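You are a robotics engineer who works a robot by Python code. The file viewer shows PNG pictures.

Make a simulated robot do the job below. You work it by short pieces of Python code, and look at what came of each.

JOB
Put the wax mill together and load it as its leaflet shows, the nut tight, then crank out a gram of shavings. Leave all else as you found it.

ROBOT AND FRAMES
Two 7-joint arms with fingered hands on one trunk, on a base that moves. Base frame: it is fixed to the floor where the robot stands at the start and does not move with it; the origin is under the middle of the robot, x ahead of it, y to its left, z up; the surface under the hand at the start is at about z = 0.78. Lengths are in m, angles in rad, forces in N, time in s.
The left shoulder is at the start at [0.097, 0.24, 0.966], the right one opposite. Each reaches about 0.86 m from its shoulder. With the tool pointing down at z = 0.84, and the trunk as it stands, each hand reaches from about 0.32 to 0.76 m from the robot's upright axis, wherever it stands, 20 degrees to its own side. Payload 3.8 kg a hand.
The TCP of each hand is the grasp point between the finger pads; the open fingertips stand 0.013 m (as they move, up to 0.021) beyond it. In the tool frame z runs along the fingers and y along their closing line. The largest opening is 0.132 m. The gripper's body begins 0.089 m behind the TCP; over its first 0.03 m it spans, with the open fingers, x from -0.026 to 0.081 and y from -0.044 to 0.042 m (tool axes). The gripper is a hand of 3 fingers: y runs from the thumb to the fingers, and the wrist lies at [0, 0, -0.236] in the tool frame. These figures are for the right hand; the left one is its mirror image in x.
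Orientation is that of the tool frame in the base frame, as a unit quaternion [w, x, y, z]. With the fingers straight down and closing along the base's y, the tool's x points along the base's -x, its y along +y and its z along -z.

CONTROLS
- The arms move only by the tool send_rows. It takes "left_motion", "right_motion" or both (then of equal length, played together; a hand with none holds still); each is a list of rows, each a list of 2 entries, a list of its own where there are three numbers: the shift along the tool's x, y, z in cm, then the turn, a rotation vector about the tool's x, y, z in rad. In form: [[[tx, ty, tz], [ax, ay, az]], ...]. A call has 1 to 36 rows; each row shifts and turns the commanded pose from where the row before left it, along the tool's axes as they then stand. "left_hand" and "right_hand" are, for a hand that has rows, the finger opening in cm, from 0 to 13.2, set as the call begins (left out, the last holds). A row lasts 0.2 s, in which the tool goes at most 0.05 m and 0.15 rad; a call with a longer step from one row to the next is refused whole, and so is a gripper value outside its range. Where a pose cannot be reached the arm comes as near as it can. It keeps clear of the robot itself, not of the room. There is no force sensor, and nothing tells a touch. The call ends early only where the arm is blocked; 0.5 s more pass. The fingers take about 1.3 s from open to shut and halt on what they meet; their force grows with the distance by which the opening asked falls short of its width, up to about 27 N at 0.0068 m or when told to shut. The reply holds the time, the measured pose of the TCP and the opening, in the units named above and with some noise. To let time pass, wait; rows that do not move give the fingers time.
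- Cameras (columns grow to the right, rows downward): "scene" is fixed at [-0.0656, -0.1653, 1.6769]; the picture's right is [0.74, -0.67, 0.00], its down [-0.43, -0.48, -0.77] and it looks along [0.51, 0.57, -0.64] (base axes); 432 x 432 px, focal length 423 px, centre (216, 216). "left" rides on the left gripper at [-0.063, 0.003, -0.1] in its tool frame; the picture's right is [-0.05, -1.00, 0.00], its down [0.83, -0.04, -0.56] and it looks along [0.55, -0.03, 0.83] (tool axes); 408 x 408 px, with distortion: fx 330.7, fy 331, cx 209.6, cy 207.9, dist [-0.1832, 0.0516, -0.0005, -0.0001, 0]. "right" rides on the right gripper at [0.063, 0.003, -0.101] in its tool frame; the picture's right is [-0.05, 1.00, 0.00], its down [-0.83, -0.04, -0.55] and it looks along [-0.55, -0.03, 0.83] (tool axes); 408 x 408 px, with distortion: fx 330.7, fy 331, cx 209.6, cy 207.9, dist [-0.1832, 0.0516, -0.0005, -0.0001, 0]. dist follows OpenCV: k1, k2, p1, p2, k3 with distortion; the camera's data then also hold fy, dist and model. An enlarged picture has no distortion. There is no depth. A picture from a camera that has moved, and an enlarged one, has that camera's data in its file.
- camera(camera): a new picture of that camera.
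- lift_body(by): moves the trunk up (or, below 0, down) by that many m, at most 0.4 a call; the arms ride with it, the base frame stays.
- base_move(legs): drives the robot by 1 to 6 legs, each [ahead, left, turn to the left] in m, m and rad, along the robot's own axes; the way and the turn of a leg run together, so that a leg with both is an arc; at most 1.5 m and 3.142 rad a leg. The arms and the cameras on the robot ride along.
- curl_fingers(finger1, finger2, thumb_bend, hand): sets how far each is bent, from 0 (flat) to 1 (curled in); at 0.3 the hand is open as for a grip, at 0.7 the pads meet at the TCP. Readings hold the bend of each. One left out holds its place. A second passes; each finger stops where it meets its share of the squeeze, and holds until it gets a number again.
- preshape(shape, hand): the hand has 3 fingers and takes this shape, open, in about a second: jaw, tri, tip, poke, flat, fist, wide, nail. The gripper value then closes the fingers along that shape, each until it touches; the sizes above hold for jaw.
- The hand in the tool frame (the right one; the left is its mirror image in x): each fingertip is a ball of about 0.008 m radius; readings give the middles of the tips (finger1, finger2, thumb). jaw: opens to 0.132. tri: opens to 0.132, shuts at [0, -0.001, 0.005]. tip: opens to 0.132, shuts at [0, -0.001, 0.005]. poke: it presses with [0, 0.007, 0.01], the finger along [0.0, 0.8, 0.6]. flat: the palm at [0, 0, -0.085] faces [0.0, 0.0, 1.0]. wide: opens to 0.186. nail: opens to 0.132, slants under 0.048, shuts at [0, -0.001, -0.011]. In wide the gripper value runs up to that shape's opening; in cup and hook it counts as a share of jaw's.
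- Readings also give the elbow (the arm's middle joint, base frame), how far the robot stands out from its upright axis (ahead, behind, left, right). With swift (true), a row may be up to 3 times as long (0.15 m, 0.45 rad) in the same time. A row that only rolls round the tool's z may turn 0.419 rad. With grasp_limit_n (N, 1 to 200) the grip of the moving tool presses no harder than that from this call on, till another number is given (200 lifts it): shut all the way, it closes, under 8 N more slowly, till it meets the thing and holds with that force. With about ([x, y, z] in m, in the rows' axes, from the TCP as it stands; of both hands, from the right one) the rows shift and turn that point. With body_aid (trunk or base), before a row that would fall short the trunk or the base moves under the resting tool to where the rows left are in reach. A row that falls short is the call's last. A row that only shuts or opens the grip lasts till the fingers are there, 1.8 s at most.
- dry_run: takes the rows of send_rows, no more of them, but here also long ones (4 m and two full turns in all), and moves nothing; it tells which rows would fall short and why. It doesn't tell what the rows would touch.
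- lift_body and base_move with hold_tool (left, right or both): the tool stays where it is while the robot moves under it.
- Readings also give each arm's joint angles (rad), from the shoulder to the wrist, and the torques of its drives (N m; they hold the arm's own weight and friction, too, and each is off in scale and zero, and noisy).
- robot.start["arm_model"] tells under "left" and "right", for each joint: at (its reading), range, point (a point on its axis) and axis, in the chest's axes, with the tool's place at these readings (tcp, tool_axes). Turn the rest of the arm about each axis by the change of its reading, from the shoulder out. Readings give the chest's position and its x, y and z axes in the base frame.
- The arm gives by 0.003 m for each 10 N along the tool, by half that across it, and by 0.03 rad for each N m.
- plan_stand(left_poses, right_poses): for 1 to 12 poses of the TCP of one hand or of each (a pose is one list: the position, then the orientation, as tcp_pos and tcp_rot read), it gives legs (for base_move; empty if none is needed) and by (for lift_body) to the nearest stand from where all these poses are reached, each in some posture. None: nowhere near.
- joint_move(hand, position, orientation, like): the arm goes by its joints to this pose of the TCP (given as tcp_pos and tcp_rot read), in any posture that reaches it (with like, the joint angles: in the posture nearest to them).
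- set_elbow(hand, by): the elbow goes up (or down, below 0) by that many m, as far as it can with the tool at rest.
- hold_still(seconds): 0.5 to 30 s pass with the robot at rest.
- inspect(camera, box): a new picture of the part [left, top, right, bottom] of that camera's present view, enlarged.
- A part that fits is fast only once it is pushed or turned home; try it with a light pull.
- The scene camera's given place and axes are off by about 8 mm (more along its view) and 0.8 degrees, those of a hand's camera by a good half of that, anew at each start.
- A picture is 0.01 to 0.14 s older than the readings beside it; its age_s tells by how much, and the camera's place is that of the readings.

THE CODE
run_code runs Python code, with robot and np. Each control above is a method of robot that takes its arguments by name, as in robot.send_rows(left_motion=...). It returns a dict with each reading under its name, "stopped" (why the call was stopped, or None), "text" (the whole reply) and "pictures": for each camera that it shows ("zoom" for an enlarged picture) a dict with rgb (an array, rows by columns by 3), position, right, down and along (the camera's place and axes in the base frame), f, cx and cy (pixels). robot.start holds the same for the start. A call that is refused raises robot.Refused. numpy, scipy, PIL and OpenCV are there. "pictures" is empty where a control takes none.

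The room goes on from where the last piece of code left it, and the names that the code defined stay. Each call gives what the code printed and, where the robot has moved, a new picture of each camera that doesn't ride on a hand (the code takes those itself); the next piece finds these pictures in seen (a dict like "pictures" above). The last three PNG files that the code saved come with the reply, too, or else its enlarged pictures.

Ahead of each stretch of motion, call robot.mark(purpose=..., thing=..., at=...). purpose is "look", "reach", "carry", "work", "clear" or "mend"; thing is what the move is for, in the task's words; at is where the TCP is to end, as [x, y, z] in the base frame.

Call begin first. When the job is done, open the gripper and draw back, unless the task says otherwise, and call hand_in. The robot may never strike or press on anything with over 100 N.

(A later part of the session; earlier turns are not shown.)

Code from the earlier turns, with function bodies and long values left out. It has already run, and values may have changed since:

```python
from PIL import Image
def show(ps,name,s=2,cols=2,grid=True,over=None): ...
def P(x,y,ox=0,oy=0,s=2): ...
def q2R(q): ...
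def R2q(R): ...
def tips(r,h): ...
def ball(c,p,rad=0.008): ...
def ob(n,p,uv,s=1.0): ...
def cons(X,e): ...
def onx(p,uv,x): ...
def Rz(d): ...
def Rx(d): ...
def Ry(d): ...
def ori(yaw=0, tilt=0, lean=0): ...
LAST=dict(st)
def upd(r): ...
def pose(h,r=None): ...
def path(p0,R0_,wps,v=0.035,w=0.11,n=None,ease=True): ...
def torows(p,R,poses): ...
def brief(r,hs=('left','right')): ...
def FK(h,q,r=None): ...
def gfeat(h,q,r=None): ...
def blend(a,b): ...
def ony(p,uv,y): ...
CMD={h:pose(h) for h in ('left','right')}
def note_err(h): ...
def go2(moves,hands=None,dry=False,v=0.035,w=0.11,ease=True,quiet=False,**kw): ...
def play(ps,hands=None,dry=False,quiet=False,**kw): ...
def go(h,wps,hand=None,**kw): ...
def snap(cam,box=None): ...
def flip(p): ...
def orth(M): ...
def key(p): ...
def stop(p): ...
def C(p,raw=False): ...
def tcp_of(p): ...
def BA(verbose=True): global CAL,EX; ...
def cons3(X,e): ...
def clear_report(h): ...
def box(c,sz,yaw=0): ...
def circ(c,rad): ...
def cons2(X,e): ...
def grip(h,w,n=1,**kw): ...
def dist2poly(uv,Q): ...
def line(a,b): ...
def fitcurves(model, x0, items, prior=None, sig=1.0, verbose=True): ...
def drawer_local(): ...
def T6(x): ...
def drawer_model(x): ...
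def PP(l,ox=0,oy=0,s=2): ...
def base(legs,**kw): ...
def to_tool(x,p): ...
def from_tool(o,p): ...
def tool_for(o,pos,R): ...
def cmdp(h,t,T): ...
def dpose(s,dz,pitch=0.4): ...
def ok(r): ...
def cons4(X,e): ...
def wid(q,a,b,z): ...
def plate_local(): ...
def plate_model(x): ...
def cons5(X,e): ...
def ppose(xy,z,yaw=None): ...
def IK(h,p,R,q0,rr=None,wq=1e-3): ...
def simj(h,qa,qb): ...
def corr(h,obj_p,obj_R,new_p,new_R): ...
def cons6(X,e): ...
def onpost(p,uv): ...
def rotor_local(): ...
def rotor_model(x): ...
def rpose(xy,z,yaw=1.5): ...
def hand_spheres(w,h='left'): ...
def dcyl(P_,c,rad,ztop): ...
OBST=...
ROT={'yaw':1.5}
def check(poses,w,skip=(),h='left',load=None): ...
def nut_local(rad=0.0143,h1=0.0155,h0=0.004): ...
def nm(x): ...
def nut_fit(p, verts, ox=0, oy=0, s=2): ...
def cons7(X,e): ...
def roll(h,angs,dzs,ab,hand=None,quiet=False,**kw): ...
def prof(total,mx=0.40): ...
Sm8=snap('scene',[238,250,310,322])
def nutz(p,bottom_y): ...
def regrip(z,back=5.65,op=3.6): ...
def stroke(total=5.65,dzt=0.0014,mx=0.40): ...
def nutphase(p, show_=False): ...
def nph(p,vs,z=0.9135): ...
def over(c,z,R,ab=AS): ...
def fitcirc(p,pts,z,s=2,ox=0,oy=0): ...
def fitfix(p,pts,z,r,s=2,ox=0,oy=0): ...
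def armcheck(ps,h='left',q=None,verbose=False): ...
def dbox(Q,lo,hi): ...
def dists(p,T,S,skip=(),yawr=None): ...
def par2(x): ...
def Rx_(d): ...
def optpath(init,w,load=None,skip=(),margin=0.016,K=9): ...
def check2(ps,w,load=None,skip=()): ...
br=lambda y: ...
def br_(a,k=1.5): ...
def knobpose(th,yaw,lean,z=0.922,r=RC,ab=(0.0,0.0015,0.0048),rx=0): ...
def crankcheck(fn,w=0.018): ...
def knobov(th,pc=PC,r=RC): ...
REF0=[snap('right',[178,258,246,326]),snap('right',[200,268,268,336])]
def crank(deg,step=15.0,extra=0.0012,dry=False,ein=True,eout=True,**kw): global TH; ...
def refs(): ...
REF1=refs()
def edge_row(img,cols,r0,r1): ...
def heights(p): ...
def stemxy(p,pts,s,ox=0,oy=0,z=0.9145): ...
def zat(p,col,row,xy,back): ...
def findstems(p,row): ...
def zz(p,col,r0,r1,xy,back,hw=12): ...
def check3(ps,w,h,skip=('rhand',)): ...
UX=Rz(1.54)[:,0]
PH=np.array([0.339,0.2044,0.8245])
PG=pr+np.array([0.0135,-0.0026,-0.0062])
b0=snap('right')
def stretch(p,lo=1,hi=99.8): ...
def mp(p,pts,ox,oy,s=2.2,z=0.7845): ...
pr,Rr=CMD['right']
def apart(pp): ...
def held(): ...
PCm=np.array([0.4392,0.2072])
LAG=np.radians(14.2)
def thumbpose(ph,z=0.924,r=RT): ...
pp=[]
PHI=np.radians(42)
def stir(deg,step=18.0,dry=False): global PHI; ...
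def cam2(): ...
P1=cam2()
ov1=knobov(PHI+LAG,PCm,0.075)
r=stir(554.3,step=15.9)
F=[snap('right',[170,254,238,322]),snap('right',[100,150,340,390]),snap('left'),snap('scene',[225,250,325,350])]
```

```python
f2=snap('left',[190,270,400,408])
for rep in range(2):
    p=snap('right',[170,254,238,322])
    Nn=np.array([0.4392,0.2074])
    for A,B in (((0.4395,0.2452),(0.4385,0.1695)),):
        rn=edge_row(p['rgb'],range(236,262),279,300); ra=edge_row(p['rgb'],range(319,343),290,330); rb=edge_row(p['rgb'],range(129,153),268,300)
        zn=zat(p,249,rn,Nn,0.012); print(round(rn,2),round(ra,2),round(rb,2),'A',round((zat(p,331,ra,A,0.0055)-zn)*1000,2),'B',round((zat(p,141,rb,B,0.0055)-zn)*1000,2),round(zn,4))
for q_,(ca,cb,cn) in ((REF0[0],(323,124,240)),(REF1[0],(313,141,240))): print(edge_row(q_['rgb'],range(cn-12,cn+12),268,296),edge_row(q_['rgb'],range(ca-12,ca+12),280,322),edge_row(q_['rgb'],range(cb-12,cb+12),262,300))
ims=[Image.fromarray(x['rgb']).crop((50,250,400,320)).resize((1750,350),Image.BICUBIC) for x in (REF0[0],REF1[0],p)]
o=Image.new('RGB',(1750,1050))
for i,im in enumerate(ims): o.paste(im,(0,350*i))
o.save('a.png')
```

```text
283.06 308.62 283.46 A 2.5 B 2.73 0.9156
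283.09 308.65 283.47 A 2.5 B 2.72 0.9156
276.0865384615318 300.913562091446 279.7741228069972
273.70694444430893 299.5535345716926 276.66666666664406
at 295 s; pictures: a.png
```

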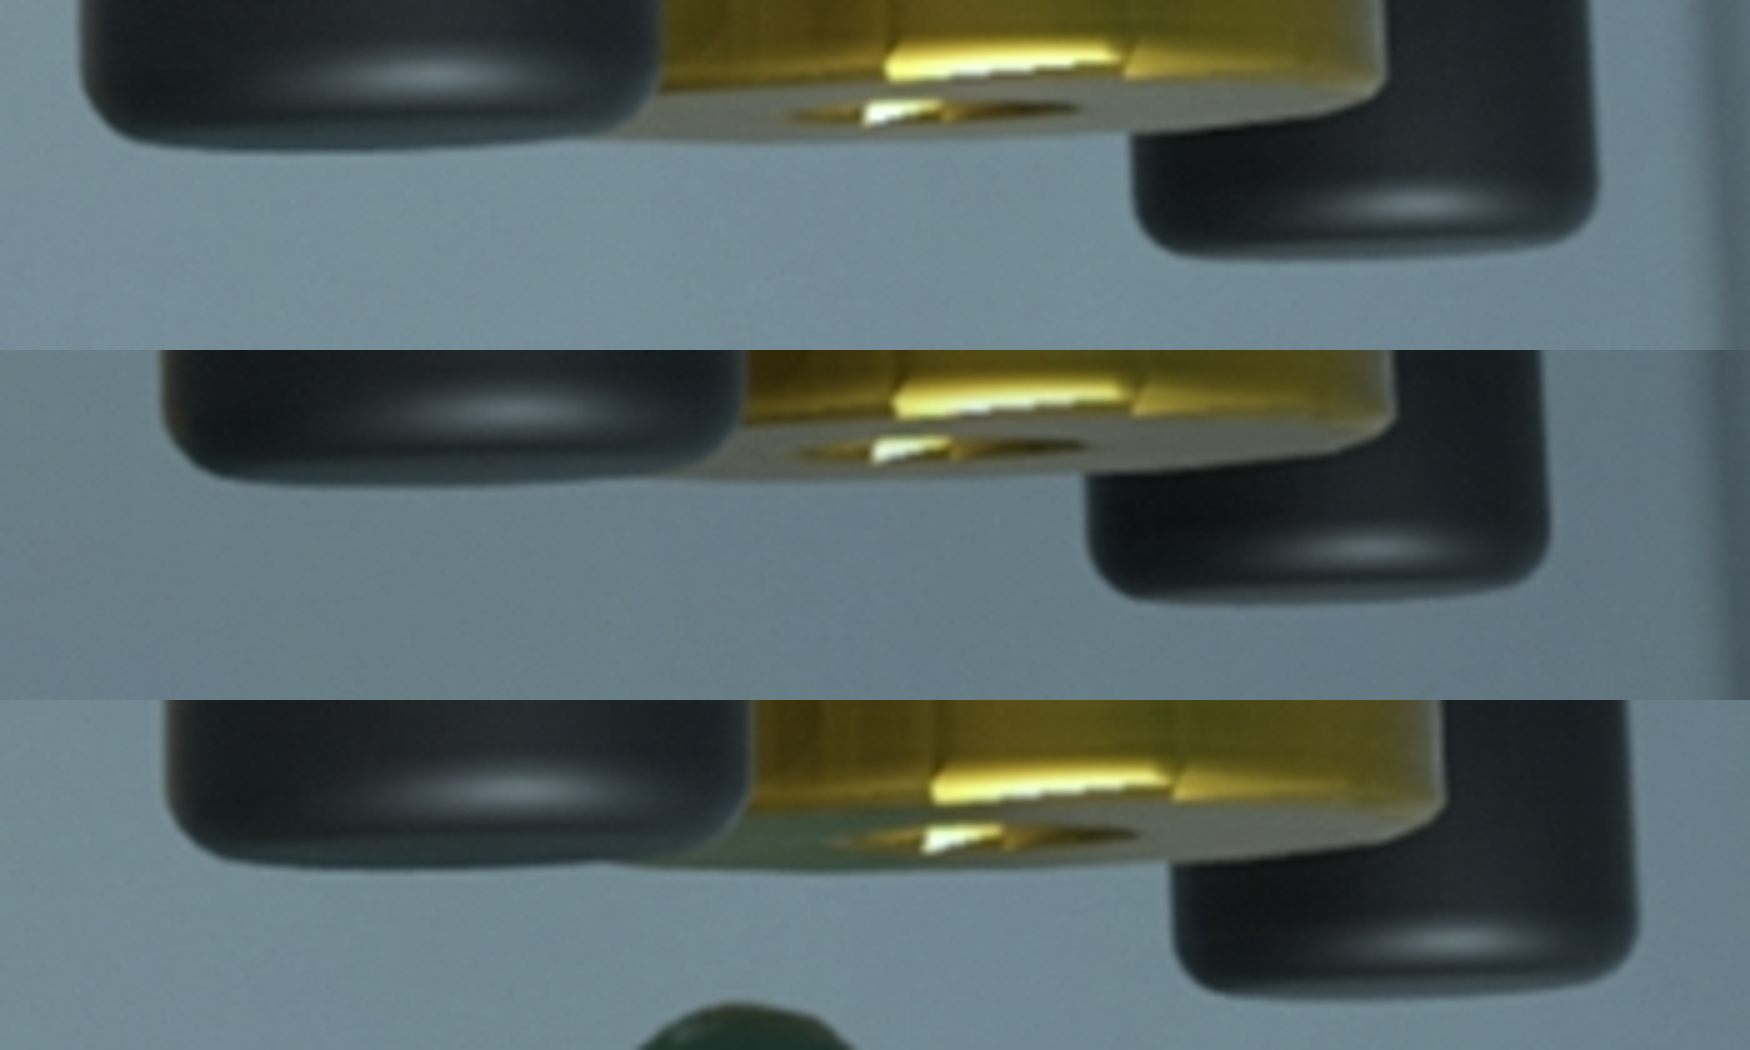

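```python
ROT['yaw']=1.5; OBST['wR']=((0.4395,0.1695),0.009,0.919); OBST['wL']=((0.4392,0.2452),0.009,0.919)
p0,R0=CMD['left']
wl=[(p0+[-0.001,-0.006,0.010],R0),(p0+[-0.010,-0.004,0.036],ori(3,0,17)),((0.435,0.295,0.966),ori(45,0,8)),((0.358,0.318,0.935),ori(90,0,0))]
wr=[((0.340,0.078,0.897),ori(48,30)),((0.310,0.15,0.885),ori(18,22)),(PG+[-0.032,0,0.031],Rr),(PG+[-0.0135,0,0.0055],Rr),(PG,Rr)]
psl=path(p0,R0,wl,n=19); psr=path(*CMD['right'],wr,n=19)
check3(psl[1:],0.132,'left'); check3(psr,[0.10,0.08,0.06,0.045],'right'); armcheck(psl)
Sa_=hand_spheres(0.132); Sb_=hand_spheres(0.06,'right')
print('apart',min((np.linalg.norm((p+Sa_[:,:3]@R.T)[:,None]-(q+Sb_[:,:3]@Q_.T)[None],axis=2)-Sa_[:,3][:,None]-Sb_[:,3][None]).min() for (p,R),(q,Q_) in zip(psl,psr)))
q=np.array(LAST['right_joint angles']); dr=[]
for p,R in psr[:8]:
    q,e=IK('right',p,R,q); el=FK('right',q)[2][3]; dr.append(round(np.hypot(el[0]-0.417,el[1]+0.42),3))
print('elbow to rod',dr)
r=play({'left':psl,'right':psr},dry=True); print(ok(r))
```

```text
{'shelf': (0.016, 0), 'knob': (0.012, 0)}
{'housing': (-0.006, 18)}
forearm axis to shelf 0.063 q min [ 2.4   1.45 -1.39  1.93 -1.42  1.59 -0.52] max [ 2.55  1.77 -1.32  2.22 -1.03  1.8   1.05]
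apart 0.053833316434147724
elbow to rod [np.float64(0.084), np.float64(0.084), np.float64(0.09), np.float64(0.102), np.float64(0.121), np.float64(0.143), np.float64(0.165), np.float64(0.187)]
19 every row is in reach
left fingertips at the last pose, as now bent (base frame): [[0.284, 0.33, 0.929], [0.284, 0.306, 0.929], [0.433, 0.318, 0.93]]
right fingertips at the last pose, as now bent (base frame): [[0.326, 0.261, 0.815], [0.349, 0.262, 0.823], [0.341, 0.145, 0.82]]
True
at 295 s; pictures: scene
```

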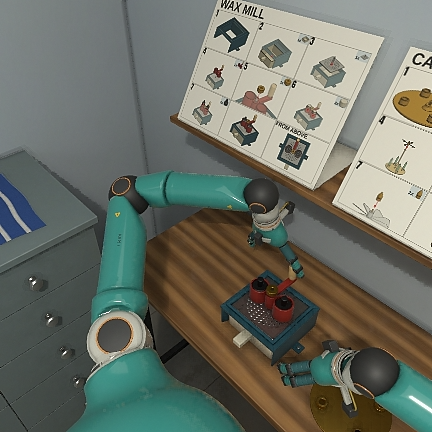

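```python
robot.mark(purpose='reach',thing='drawer',at=[float(v) for v in PH])
r=play({'left':psl,'right':psr},{'left':13.2,'right':4.5})
b=snap('right'); bz=snap('right',[150,232,290,300]); a=snap('left')
show([C(b),br_(bz,2.0),C(a)],'a.png',s=1.5,cols=3)
```

```text
t 299.4 stopped None
  left [0.3571 0.3195 0.9347] z [ 0.0014 -0.0042 -1.    ] x [ 0.0042 -1.      0.0042] w 0.1318 el [0.1909, 0.5557, 1.0949] 
    q [2.552, 1.77, -1.398, 2.218, -1.028, 1.777, 1.052] tau [7.16, -2.31, 4.42, -3.15, 0.0, -0.1, -0.04]
  right [0.3386 0.2038 0.8243] z [ 0.3254  0.0089 -0.9455] x [-0.9451 -0.0289 -0.3256] w 0.0445 el [0.364, -0.0743, 1.1043] 
    q [2.58, 0.257, -1.445, 1.773, 1.609, -1.497, 0.468] tau [11.93, 6.13, 6.23, -3.15, -0.34, -0.07, -0.01]
    err [-0.0009  0.0015 -0.0003 -0.0042 -0.0014  0.0042] tau resid [-0.  -0.7 -0.6 -0.2  0.  -0.1 -0. ]
    err [-0.0009  0.0041  0.001   0.001  -0.001  -0.0007] tau resid [ 0.   0.2 -0.1 -1.1 -0.3 -0.1 -0. ]
at 299 s; pictures: scene, a.png
```

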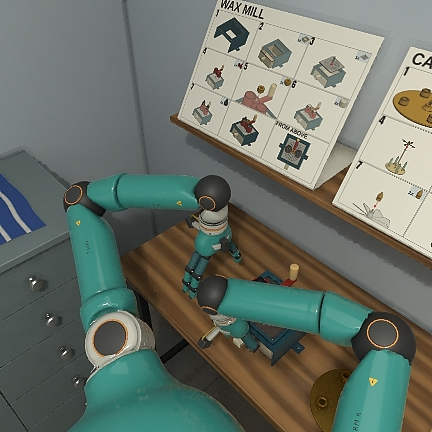

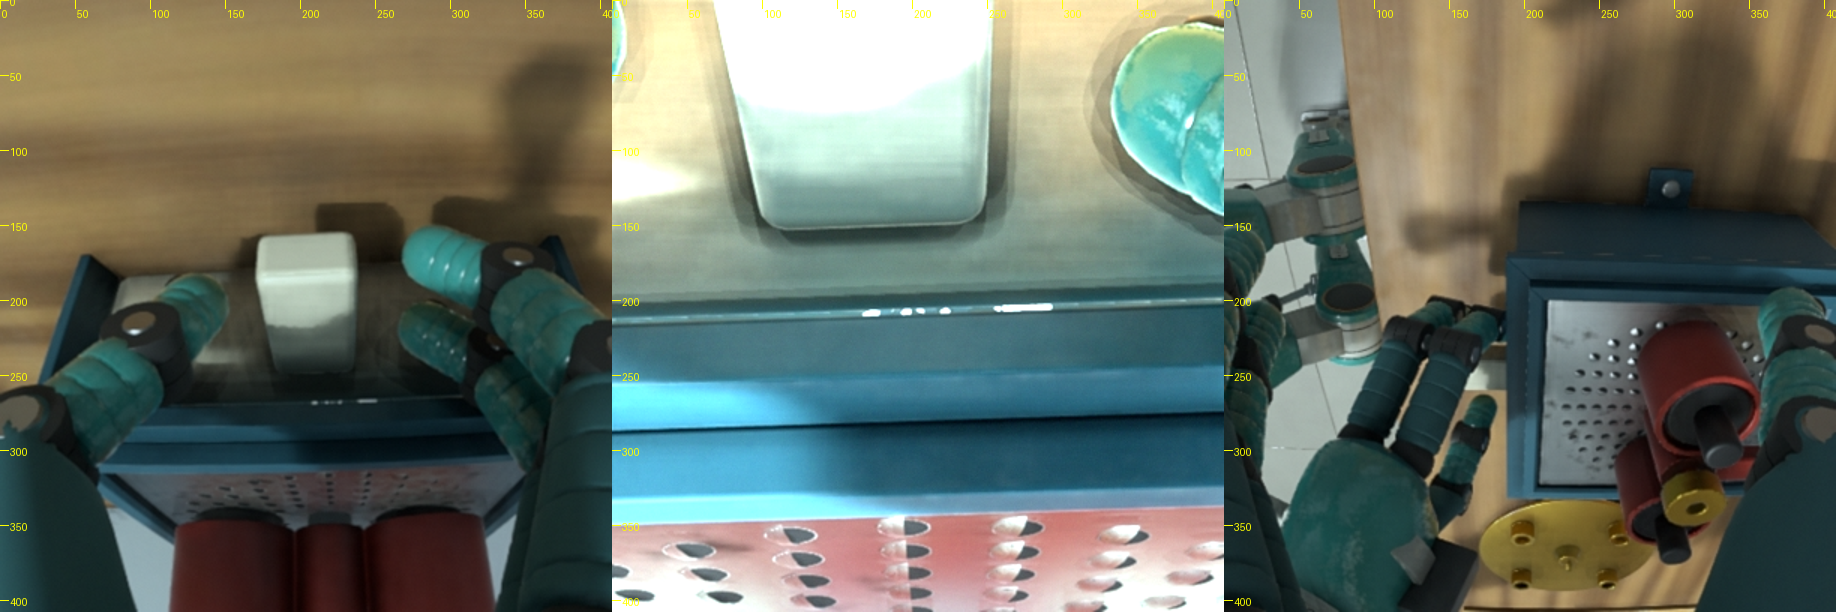

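```python
grip('right',0.0,grasp_limit_n=14,quiet=True)
robot.mark(purpose='look',thing='shavings',at=[float(v) for v in PH-0.095*UX])
go('right',[(PG-0.095*UX,Rr)],v=0.014)
y1=snap('left',[85,165,215,325]); y2=snap('right',[125,235,315,330]); y3=snap('scene',[212,318,284,390]); y4=snap('left',[100,170,196,266])
show([stretch(y1),stretch(y2),stretch(y3),stretch(y4)],'a.png',s=2.2,cols=2)
```

```text
t 303.4 stopped None
  right [0.2418 0.2009 0.8257] z [ 0.3254  0.0089 -0.9455] x [-0.9451 -0.0289 -0.3256] w 0.0196 el [0.3356, -0.0346, 1.1211] 
    q [2.672, 0.141, -1.384, 1.915, 1.676, -1.508, 0.738] tau [10.66, 6.97, 6.34, -3.92, -0.18, -0.24, -0.08]
    err [-0.0027  0.0038  0.0024  0.001  -0.001  -0.0007] tau resid [ 1.1  0.3  0.3 -1.7 -0.2 -0.2 -0.1]
at 303 s; pictures: scene, a.png
```

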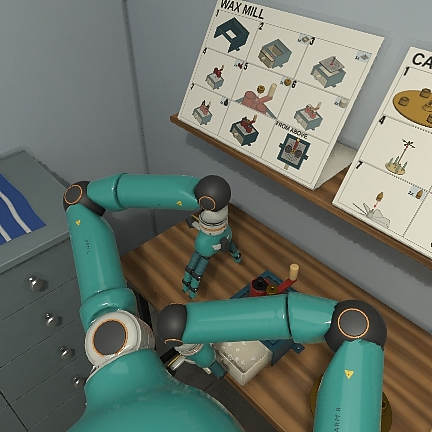

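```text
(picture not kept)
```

```python
robot.mark(purpose='work',thing='drawer',at=[float(v) for v in PH])
go('right',[(PG-0.012*UX,Rr),(PG+0.0008*UX,Rr)],v=0.013)
b1=snap('right'); print(LAST['right_joint torques'])
show([C(b0),C(b1)],'a.png',s=1.7,cols=2)
pr,_=CMD['right']
wr=[(pr+[-0.014,0,0.004],Rr),(pr+[-0.034,0,0.03],Rr),((0.298,0.145,0.893),ori(20,23)),((0.300,0.075,0.915),ori(42,32))]
psr=[(pr,Rr)]+path(pr,Rr,wr,v=0.035,w=0.12); check3(psr[3:],[0.06,0.08],'right')
q=np.array(LAST['right_joint angles'])
for p,R in psr[1:]: q,e=IK('right',p,R,q); el=FK('right',q)[2][3]
print(q.round(2),e,el,np.hypot(el[0]-0.417,el[1]+0.42)); r=play({'right':psr},dry=True)
Sb_=hand_spheres(0.08,'right'); Qb=psr[-1][0]+Sb_[:,:3]@psr[-1][1].T; S=hand_spheres(0.132)
print('apart',min((np.linalg.norm((p+S[:,:3]@R.T)[:,None]-Qb[None],axis=2)-S[:,3][:,None]-Sb_[:,3][None]).min() for p,R in pp)); print({k:round(float(v.min()),3) for k,v in dists(*psr[-1],Sb_).items()})
```

```text
t 305.7 stopped None
  right [0.3381 0.2023 0.8242] z [ 0.3236  0.0092 -0.9462] x [-0.9457 -0.0309 -0.3237] w 0.0196 el [0.3649, -0.0727, 1.1044] 
    q [2.573, 0.258, -1.445, 1.773, 1.606, -1.497, 0.466] tau [12.48, 7.01, 6.01, -3.54, -0.9, -0.15, 0.01]
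    err [-0.0022  0.0026  0.0009  0.0006  0.001   0.0013] tau resid [ 0.5  1.1 -0.4 -1.5 -0.9 -0.2  0. ]
[12.48, 7.01, 6.01, -3.54, -0.9, -0.15, 0.01]
{}
[ 2.53  0.85 -1.14  2.5   1.57 -1.43 -0.  ] 5.466044856120096e-07 [ 0.3682 -0.2599  1.1347] 0.16733664919545194
11 every row is in reach
right fingertips at the last pose, as now bent (base frame): [[0.28, 0.087, 0.906], [0.296, 0.101, 0.918], [0.311, 0.067, 0.913]]
apart 0.08809254403040892
{'shelf': 0.248, 'wall': 0.37, 'housing': 0.091, 'knob': 0.225, 'cups': 0.135, 'arm': 0.172, 'kit': 0.172, 'rhand': -0.013, 'bracket': 0.583, 'nut': 0.161, 'wR': 0.149, 'wL': 0.188}
at 306 s; pictures: scene, a.png
```

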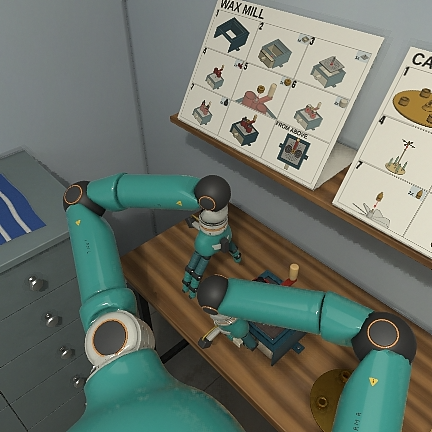

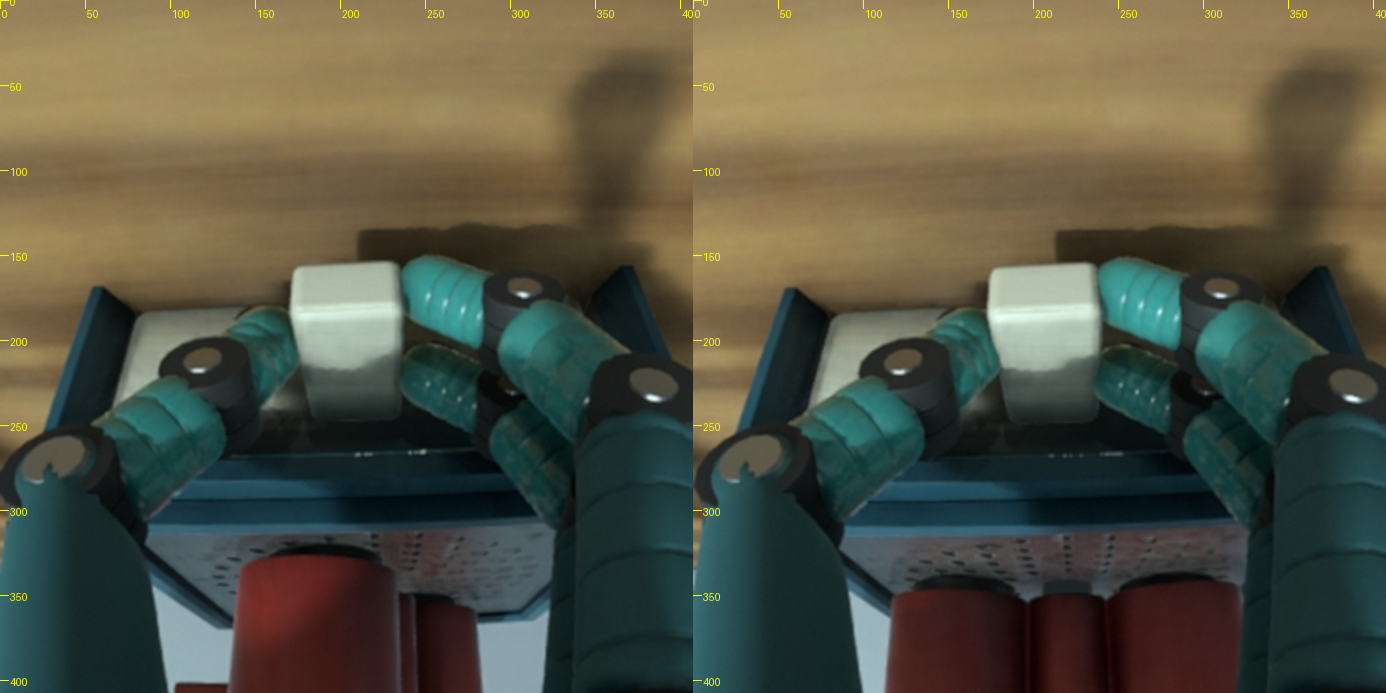

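```python
wr=[(pr+[-0.014,0,0.004],Rr),(pr+[-0.034,0,0.03],Rr),((0.303,0.145,0.893),ori(20,23)),((0.314,0.072,0.915),ori(42,29))]
psr=[(pr,Rr)]+path(pr,Rr,wr,v=0.035,w=0.12); check3(psr[3:],[0.06,0.08],'right'); assert ok(play({'right':psr},dry=True))
robot.mark(purpose='clear',thing='drawer',at=[float(v) for v in psr[-1][0]])
r=play({'right':psr},{'right':8.0},grasp_limit_n=200); clear_report('right')
PHI=np.radians(-24); pe,Re=cmdp('left',*thumbpose(PHI))
p0,R0=CMD['left']
wl=[((0.385,0.31,0.958),ori(68,0,3)),((0.44,0.28,0.966),ori(35,0,10)),(pe+[-0.018,0,0.032],ori(3,0,17)),(pe,Re)]
psl=path(p0,R0,wl,v=0.035,w=0.125); check3(psl,0.132,'left'); armcheck(psl); assert ok(play({'left':psl},dry=True))
robot.mark(purpose='reach',thing='crank',at=[float(v) for v in pe])
r=play({'left':psl})
P1=[C(snap('right')),C(snap('scene',[225,240,325,340]))]
show(P1,'a.png',s=1.7,cols=2,over=knobov(np.radians(1.5),PCm,0.075))
```

```text
{}
11 every row is in reach
right fingertips at the last pose, as now bent (base frame): [[0.294, 0.084, 0.906], [0.31, 0.098, 0.918], [0.325, 0.064, 0.913]]
t 309.4 stopped None
  right [0.3104 0.0763 0.9168] z [ 0.3595  0.3235 -0.8753] x [-0.6535 -0.5823 -0.4836] w 0.0792 el [0.3664, -0.2642, 1.134] 
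    q [2.527, 0.852, -1.154, 2.424, 1.616, -1.421, -0.087] tau [10.32, 2.94, 4.9, -4.1, -0.34, -0.01, -0.04]
    err [-0.0036  0.0043  0.0018  0.0007  0.0024 -0.0041] tau resid [ 0.3  0.5  0.4 -0.9 -0.3 -0.  -0. ]
  elbow [ 0.3687 -0.2636  1.1341] wrist [ 0.2262 -0.0007  1.1237] forearm axis to shelf 0.132 to rod 0.164
{'shelf': (0.023, 15), 'knob': (0.012, 15), 'arm': (0.026, 15)}
forearm axis to shelf 0.065 q min [ 2.4   1.44 -1.4   1.98 -1.42  1.57 -0.48] max [ 2.56  1.76 -1.32  2.21 -1.03  1.8   1.01]
16 every row is in reach
left fingertips at the last pose, as now bent (base frame): [[0.522, 0.324, 0.926], [0.5, 0.324, 0.919], [0.511, 0.175, 0.923]]
t 313.0 stopped None
  left [0.5094 0.2489 0.9268] z [ 0.3025  0.0003 -0.9532] x [-0.9532 -0.002  -0.3025] w 0.1318 el [0.2843, 0.4979, 1.0997] 
    q [2.417, 1.44, -1.361, 1.986, -1.421, 1.573, -0.48] tau [11.97, 0.47, 5.8, -2.9, -0.3, -0.24, 0.02]
    err [-0.0003 -0.001  -0.001   0.0007 -0.0052  0.002 ] tau resid [ 0.8 -0.5 -0.2 -0.6 -0.3 -0.2  0. ]
at 313 s; pictures: scene, a.png
```

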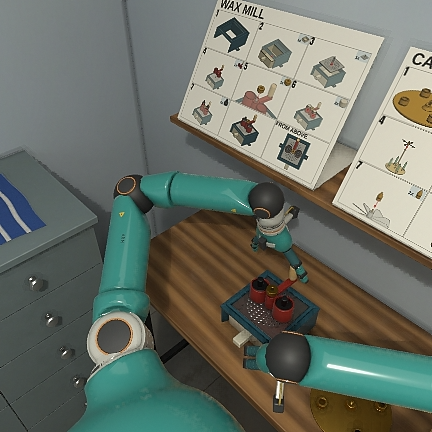

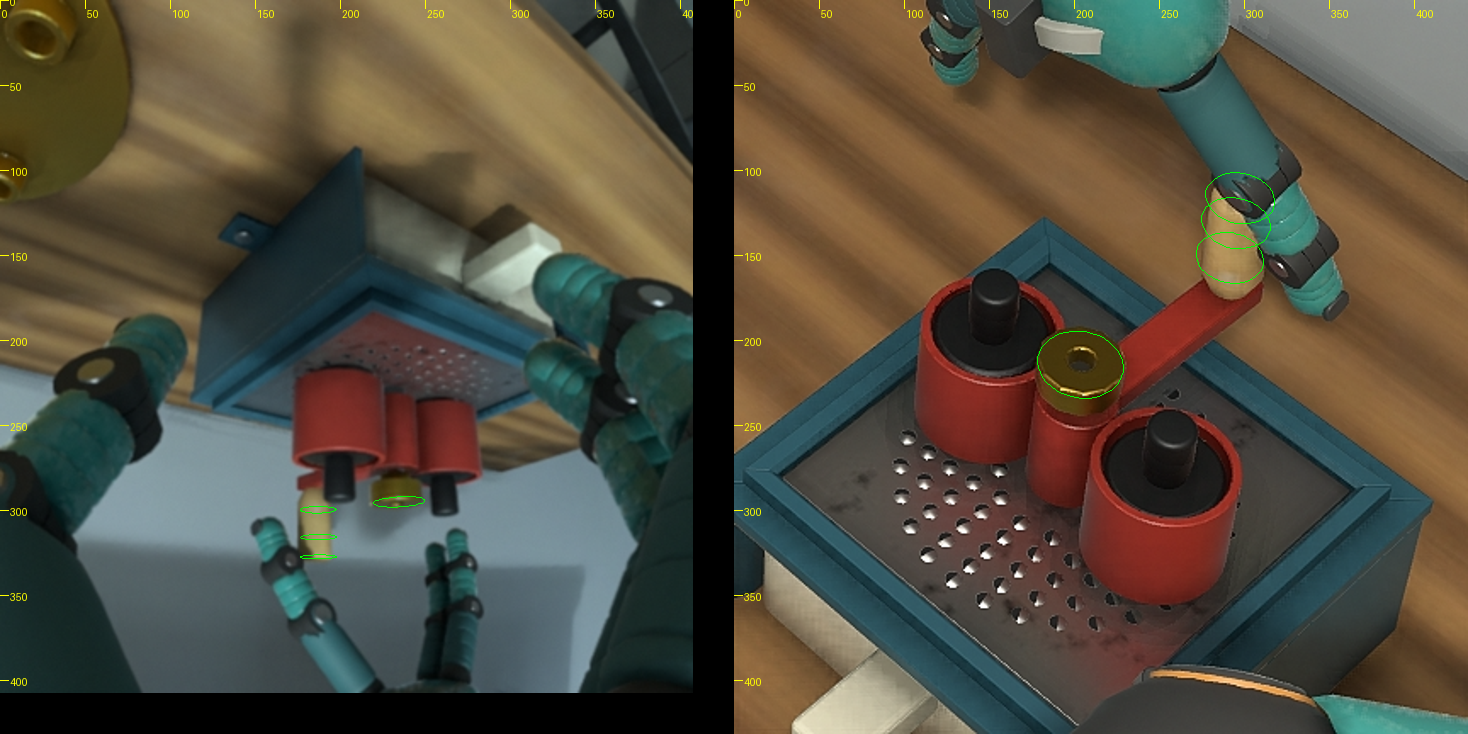

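```python
tot=1440+(1.5-14.2)-np.degrees(PHI)
robot.mark(purpose='work',thing='crank',at=[float(v) for v in thumbpose(np.radians(-12.7))[0]])
for i in range(3):
    r=stir(tot/3,step=16.2); print(np.degrees(PHI+LAG)%360)
    show([C(snap('right',[120,140,340,360])),C(snap('scene',[225,240,325,340]))],'c%d.png'%i,s=1.3,cols=2,over=knobov(PHI+LAG,PCm,0.075))
    if r['stopped']: break
```

```text
t 319.7 stopped None
  left [0.4255 0.3604 0.9277] z [ 0.1555  0.0003 -0.9878] x [-0.9878 -0.004  -0.1555] w 0.1318 el [0.1874, 0.5628, 1.0801] 
    q [2.349, 1.806, -1.281, 2.103, -1.239, 1.693, -0.71] tau [7.99, -1.13, 5.37, -3.08, 0.12, -0.03, -0.12]
    err [-0.0001  0.0021 -0.0003  0.0007 -0.0053  0.004 ] tau resid [ 0.5 -1.2 -0.2 -0.7  0.1 -0.  -0.1]
113.96666666666664
t 326.3 stopped None
  left [0.3819 0.2267 0.9275] z [ 0.078  -0.0002 -0.997 ] x [-0.9969  0.004  -0.078 ] w 0.1318 el [0.2667, 0.5072, 1.113] 
    q [2.505, 1.48, -1.323, 2.215, -1.096, 1.672, -0.257] tau [9.3, 0.12, 5.22, -3.42, -0.17, -0.23, -0.05]
    err [-0.0009 -0.0015 -0.0005  0.0011 -0.0047 -0.004 ] tau resid [-0.1 -0.   0.1 -0.4 -0.2 -0.2 -0. ]
237.73333333333323
t 333.0 stopped None
  left [0.5141 0.2647 0.9269] z [ 0.3025 -0.0003 -0.9532] x [-0.9532  0.002  -0.3025] w 0.1311 el [0.273, 0.5083, 1.0994] 
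    q [2.433, 1.475, -1.386, 1.97, -1.414, 1.566, -0.531] tau [11.57, -0.6, 5.61, -3.07, -0.31, 0.02, 0.05]
    err [ 0.0001  0.0001 -0.0009  0.0013  0.0035 -0.002 ] tau resid [ 0.6 -1.3 -0.4 -0.7 -0.3  0.   0. ]
1.5
at 333 s; pictures: scene, c0.png, c1.png, c2.png
```

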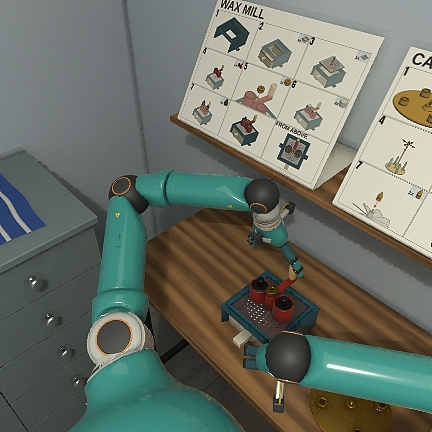

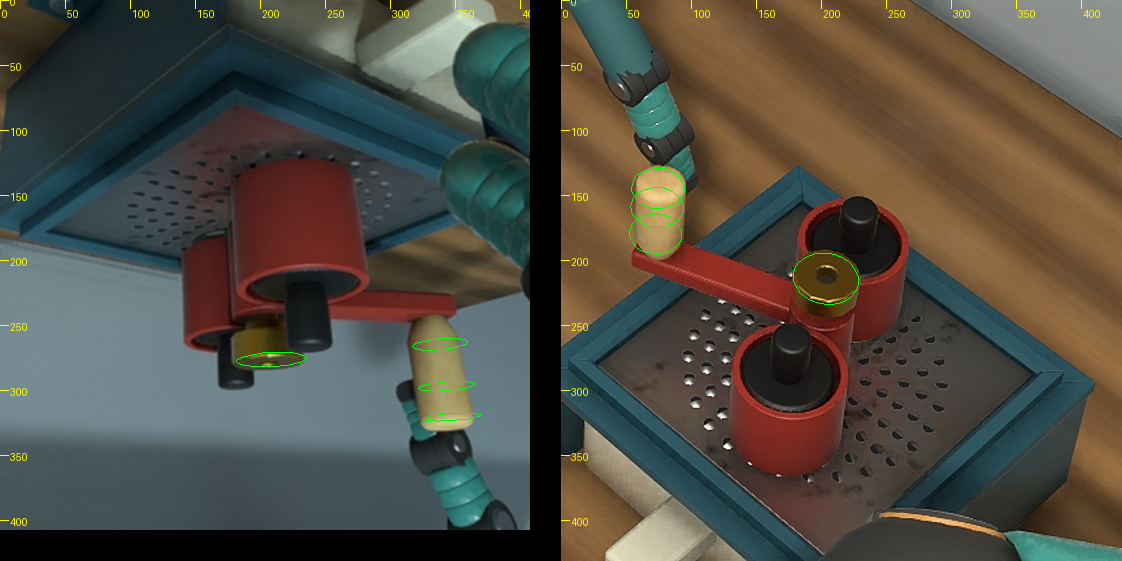

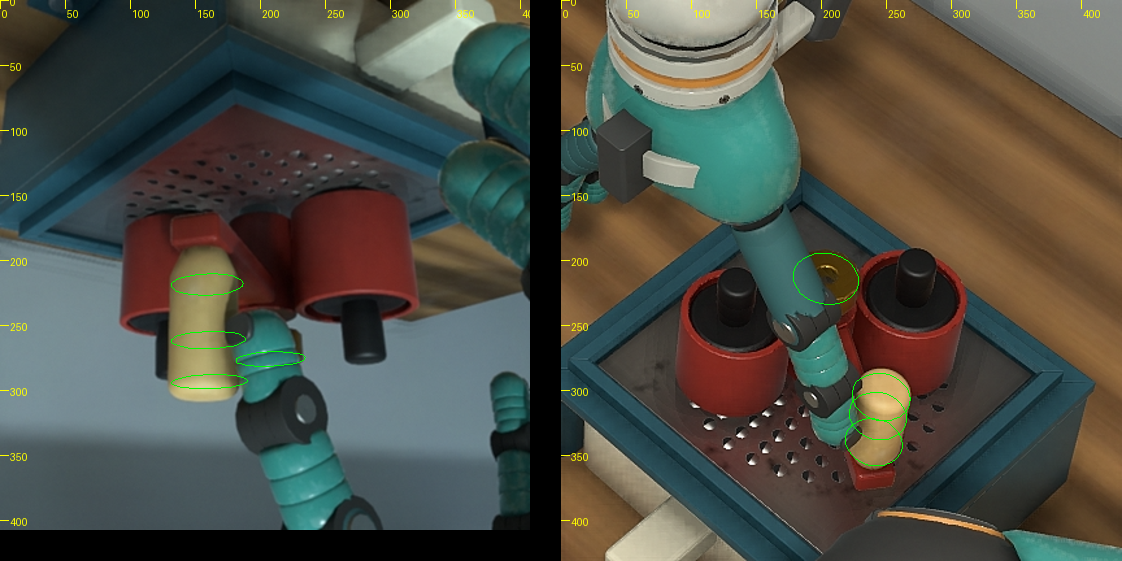

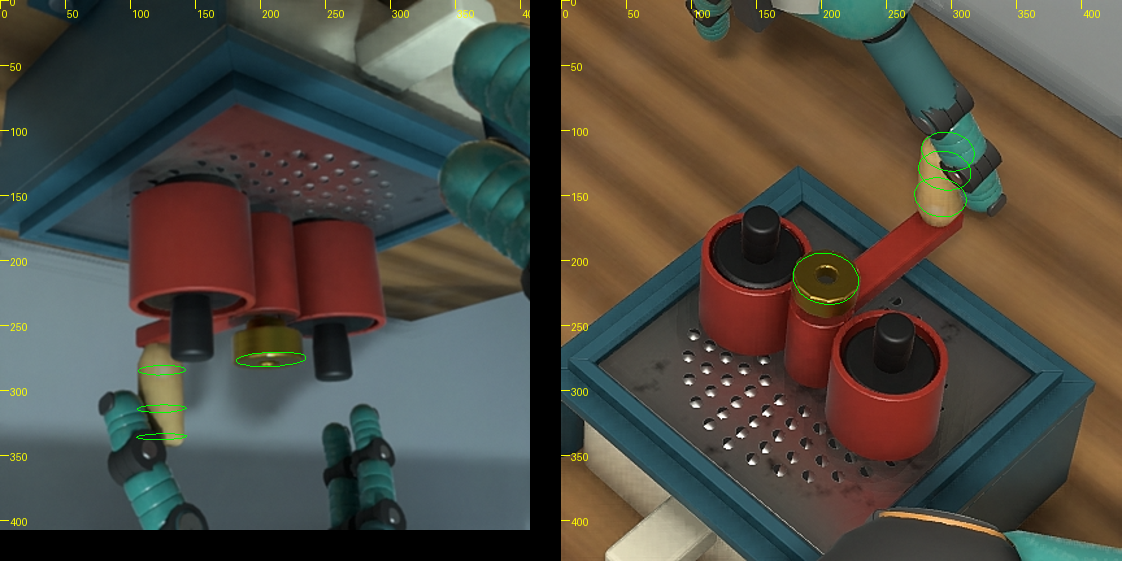

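```python
p0,R0=CMD['left']
wl=[(p0+[-0.001,-0.006,0.010],R0),(p0+[-0.010,-0.004,0.036],ori(2,0,17)),((0.44,0.32,0.985),ori(15,0,10)),((0.385,0.395,0.99),ori(30,0,4))]
psl=path(p0,R0,wl,v=0.035,w=0.125); check3(psl[1:],0.132,'left'); armcheck(psl); assert ok(play({'left':psl},dry=True))
robot.mark(purpose='clear',thing='crank',at=[0.385,0.395,0.99])
r=play({'left':psl})
f=[snap('scene',[205,245,335,375]),snap('scene',[236,255,308,327]),snap('right',[195,255,265,325]),snap('right'),snap('left'),snap('scene',[290,290,432,432])]
show(f,'a.png',s=1.5,cols=3,grid=False)
show([Sm8,snap('scene',[238,250,310,322])],'b.png',s=1.7,grid=False)
```

```text
{'shelf': (0.016, 0), 'knob': (0.011, 0)}
forearm axis to shelf 0.063 q min [ 2.45  1.45 -1.38  1.93 -1.41  1.58 -0.52] max [ 2.58  1.85 -1.33  1.99 -1.1   1.95 -0.27]
9 every row is in reach
left fingertips at the last pose, as now bent (base frame): [[0.358, 0.465, 0.982], [0.337, 0.453, 0.981], [0.422, 0.33, 0.988]]
t 335.2 stopped None
  left [0.3851 0.3935 0.9901] z [ 0.0738 -0.0051 -0.9973] x [-0.8643 -0.4992 -0.0614] w 0.1315 el [0.1619, 0.5653, 1.0875] 
    q [2.517, 1.861, -1.279, 1.993, -1.098, 1.943, -0.271] tau [5.88, -2.88, 5.24, -3.35, -0.07, 0.04, -0.09]
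    err [ 0.0001 -0.0015  0.0001 -0.005  -0.0041 -0.0013] tau resid [-0.7 -0.9  0.  -0.9 -0.1  0.  -0.1]
at 335 s; pictures: scene, a.png, b.png
```

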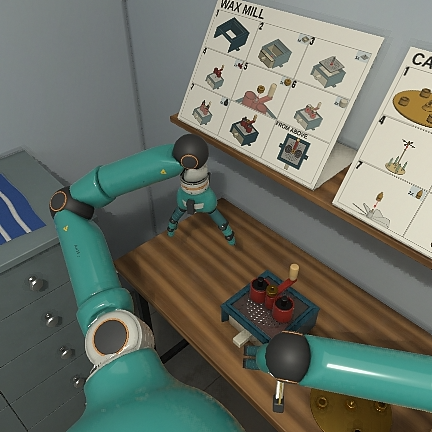

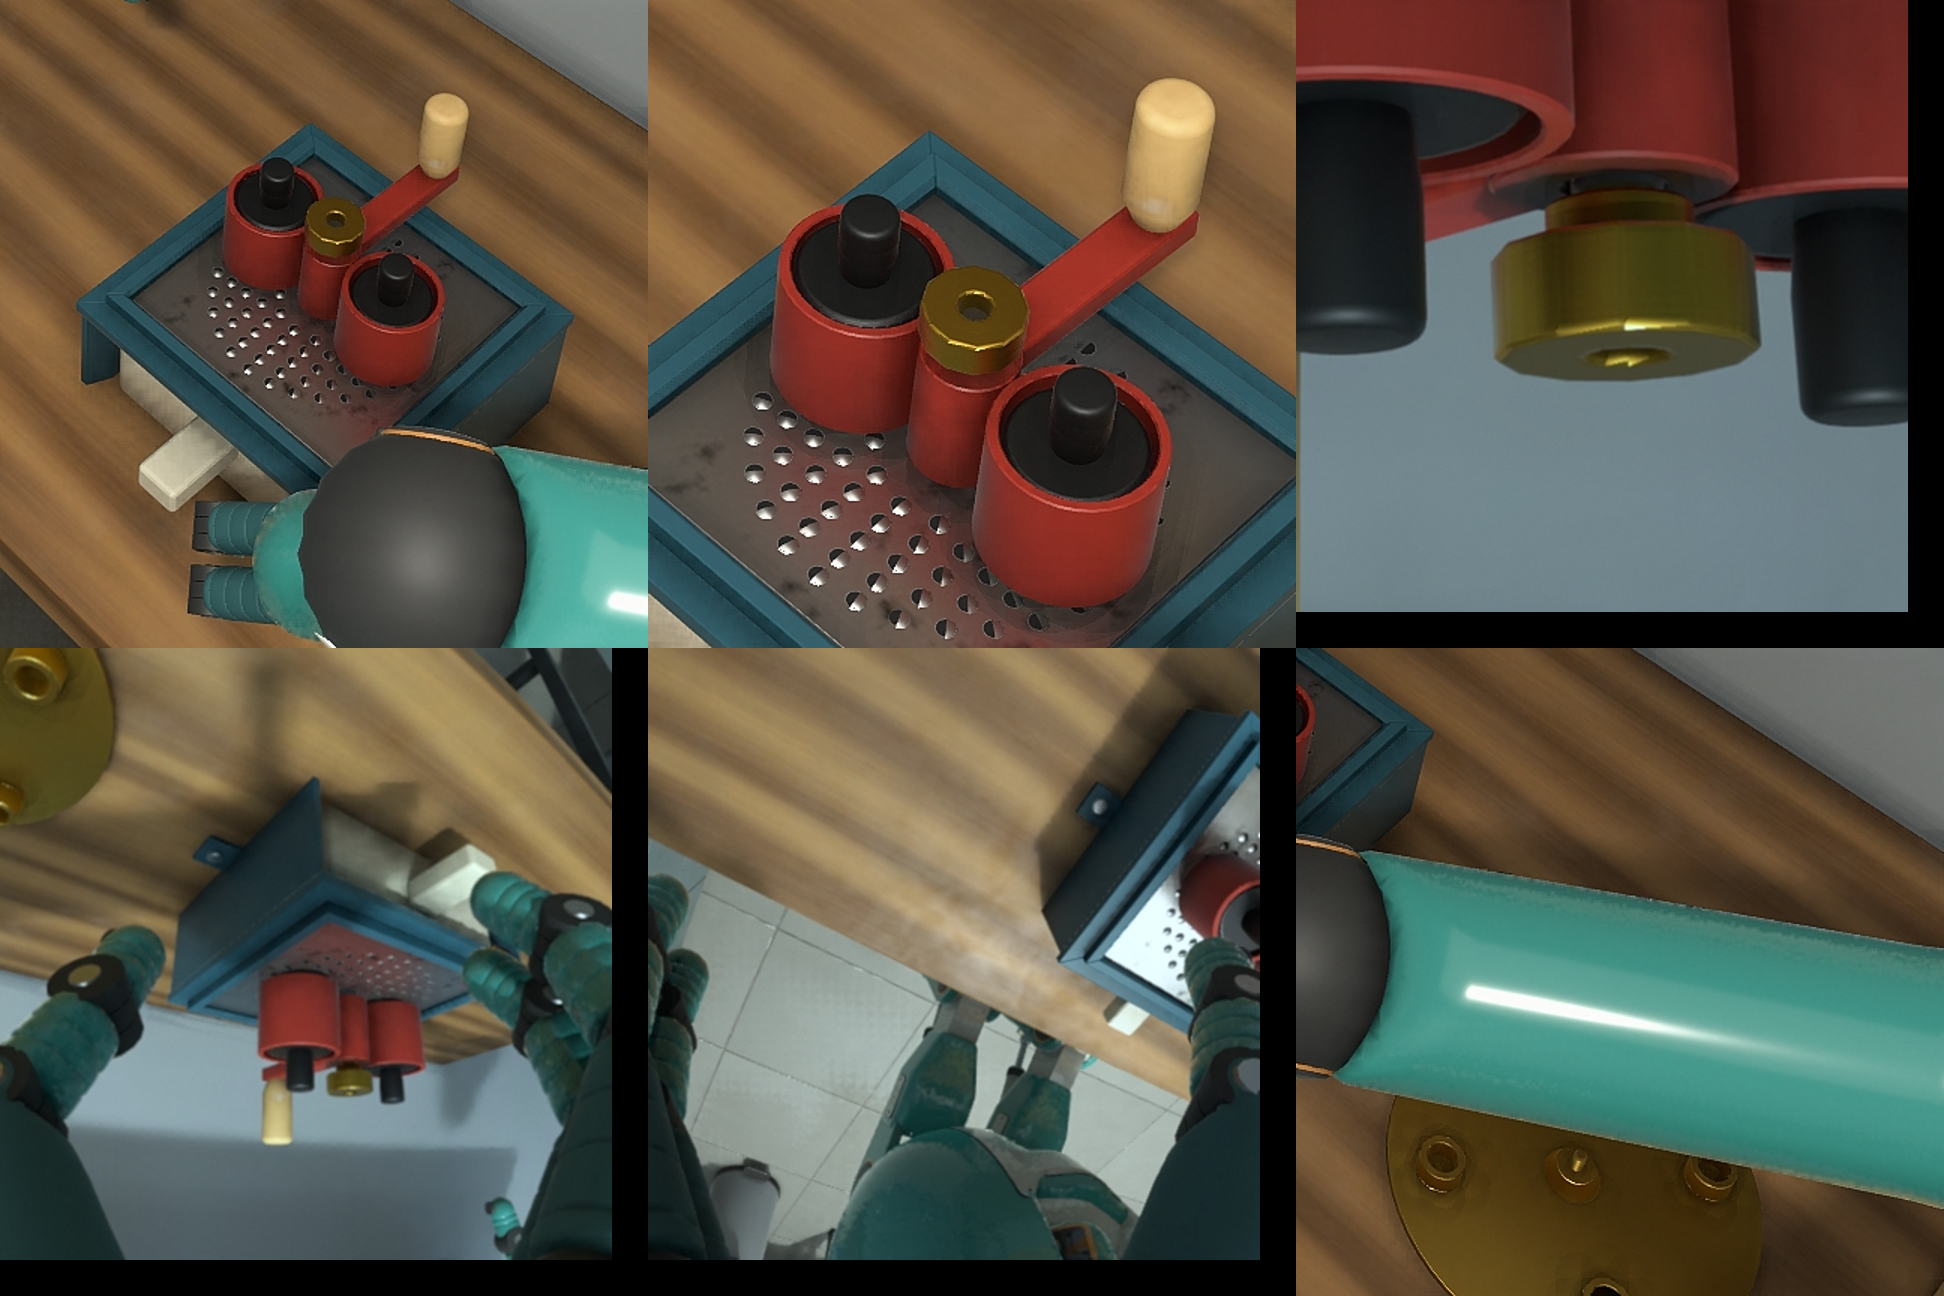

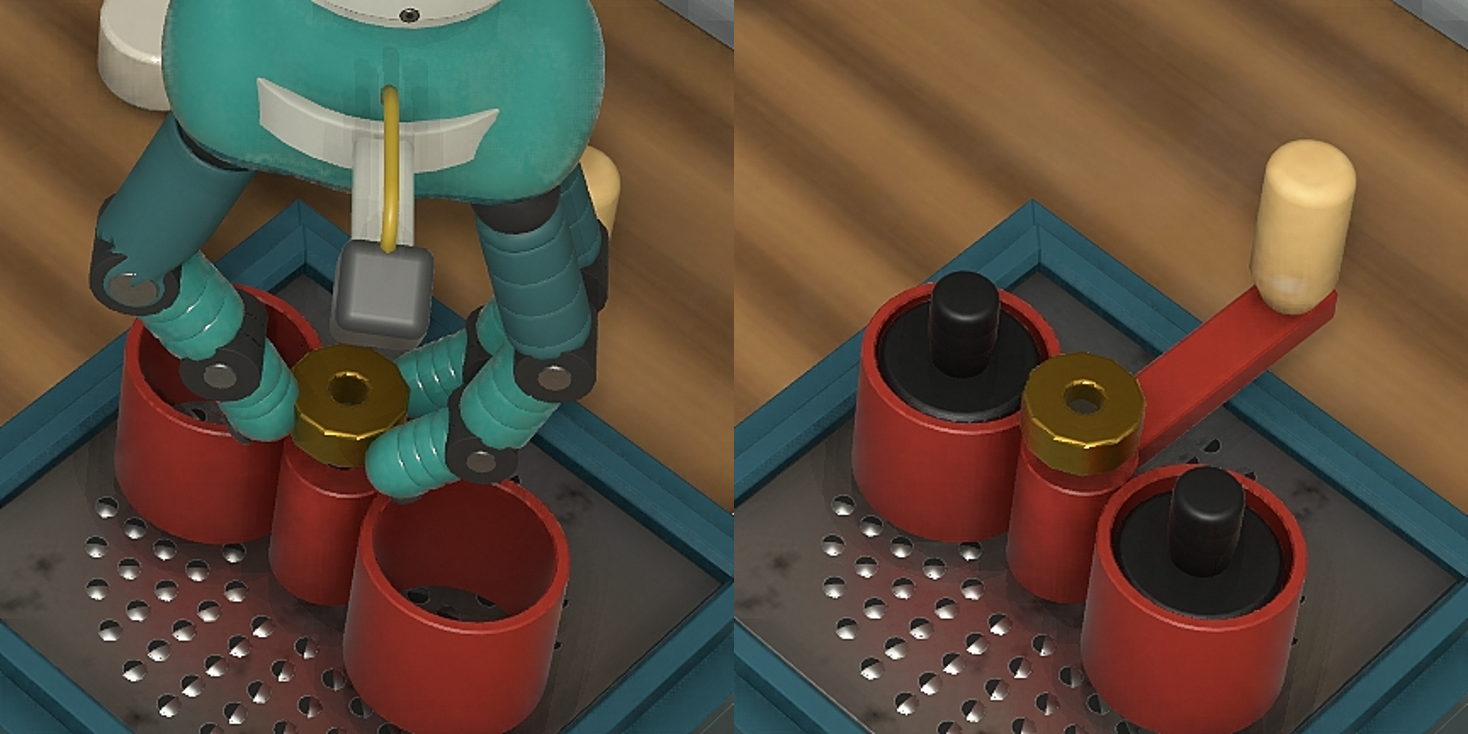

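Request:
hand_in()

```text
Handed in.
```

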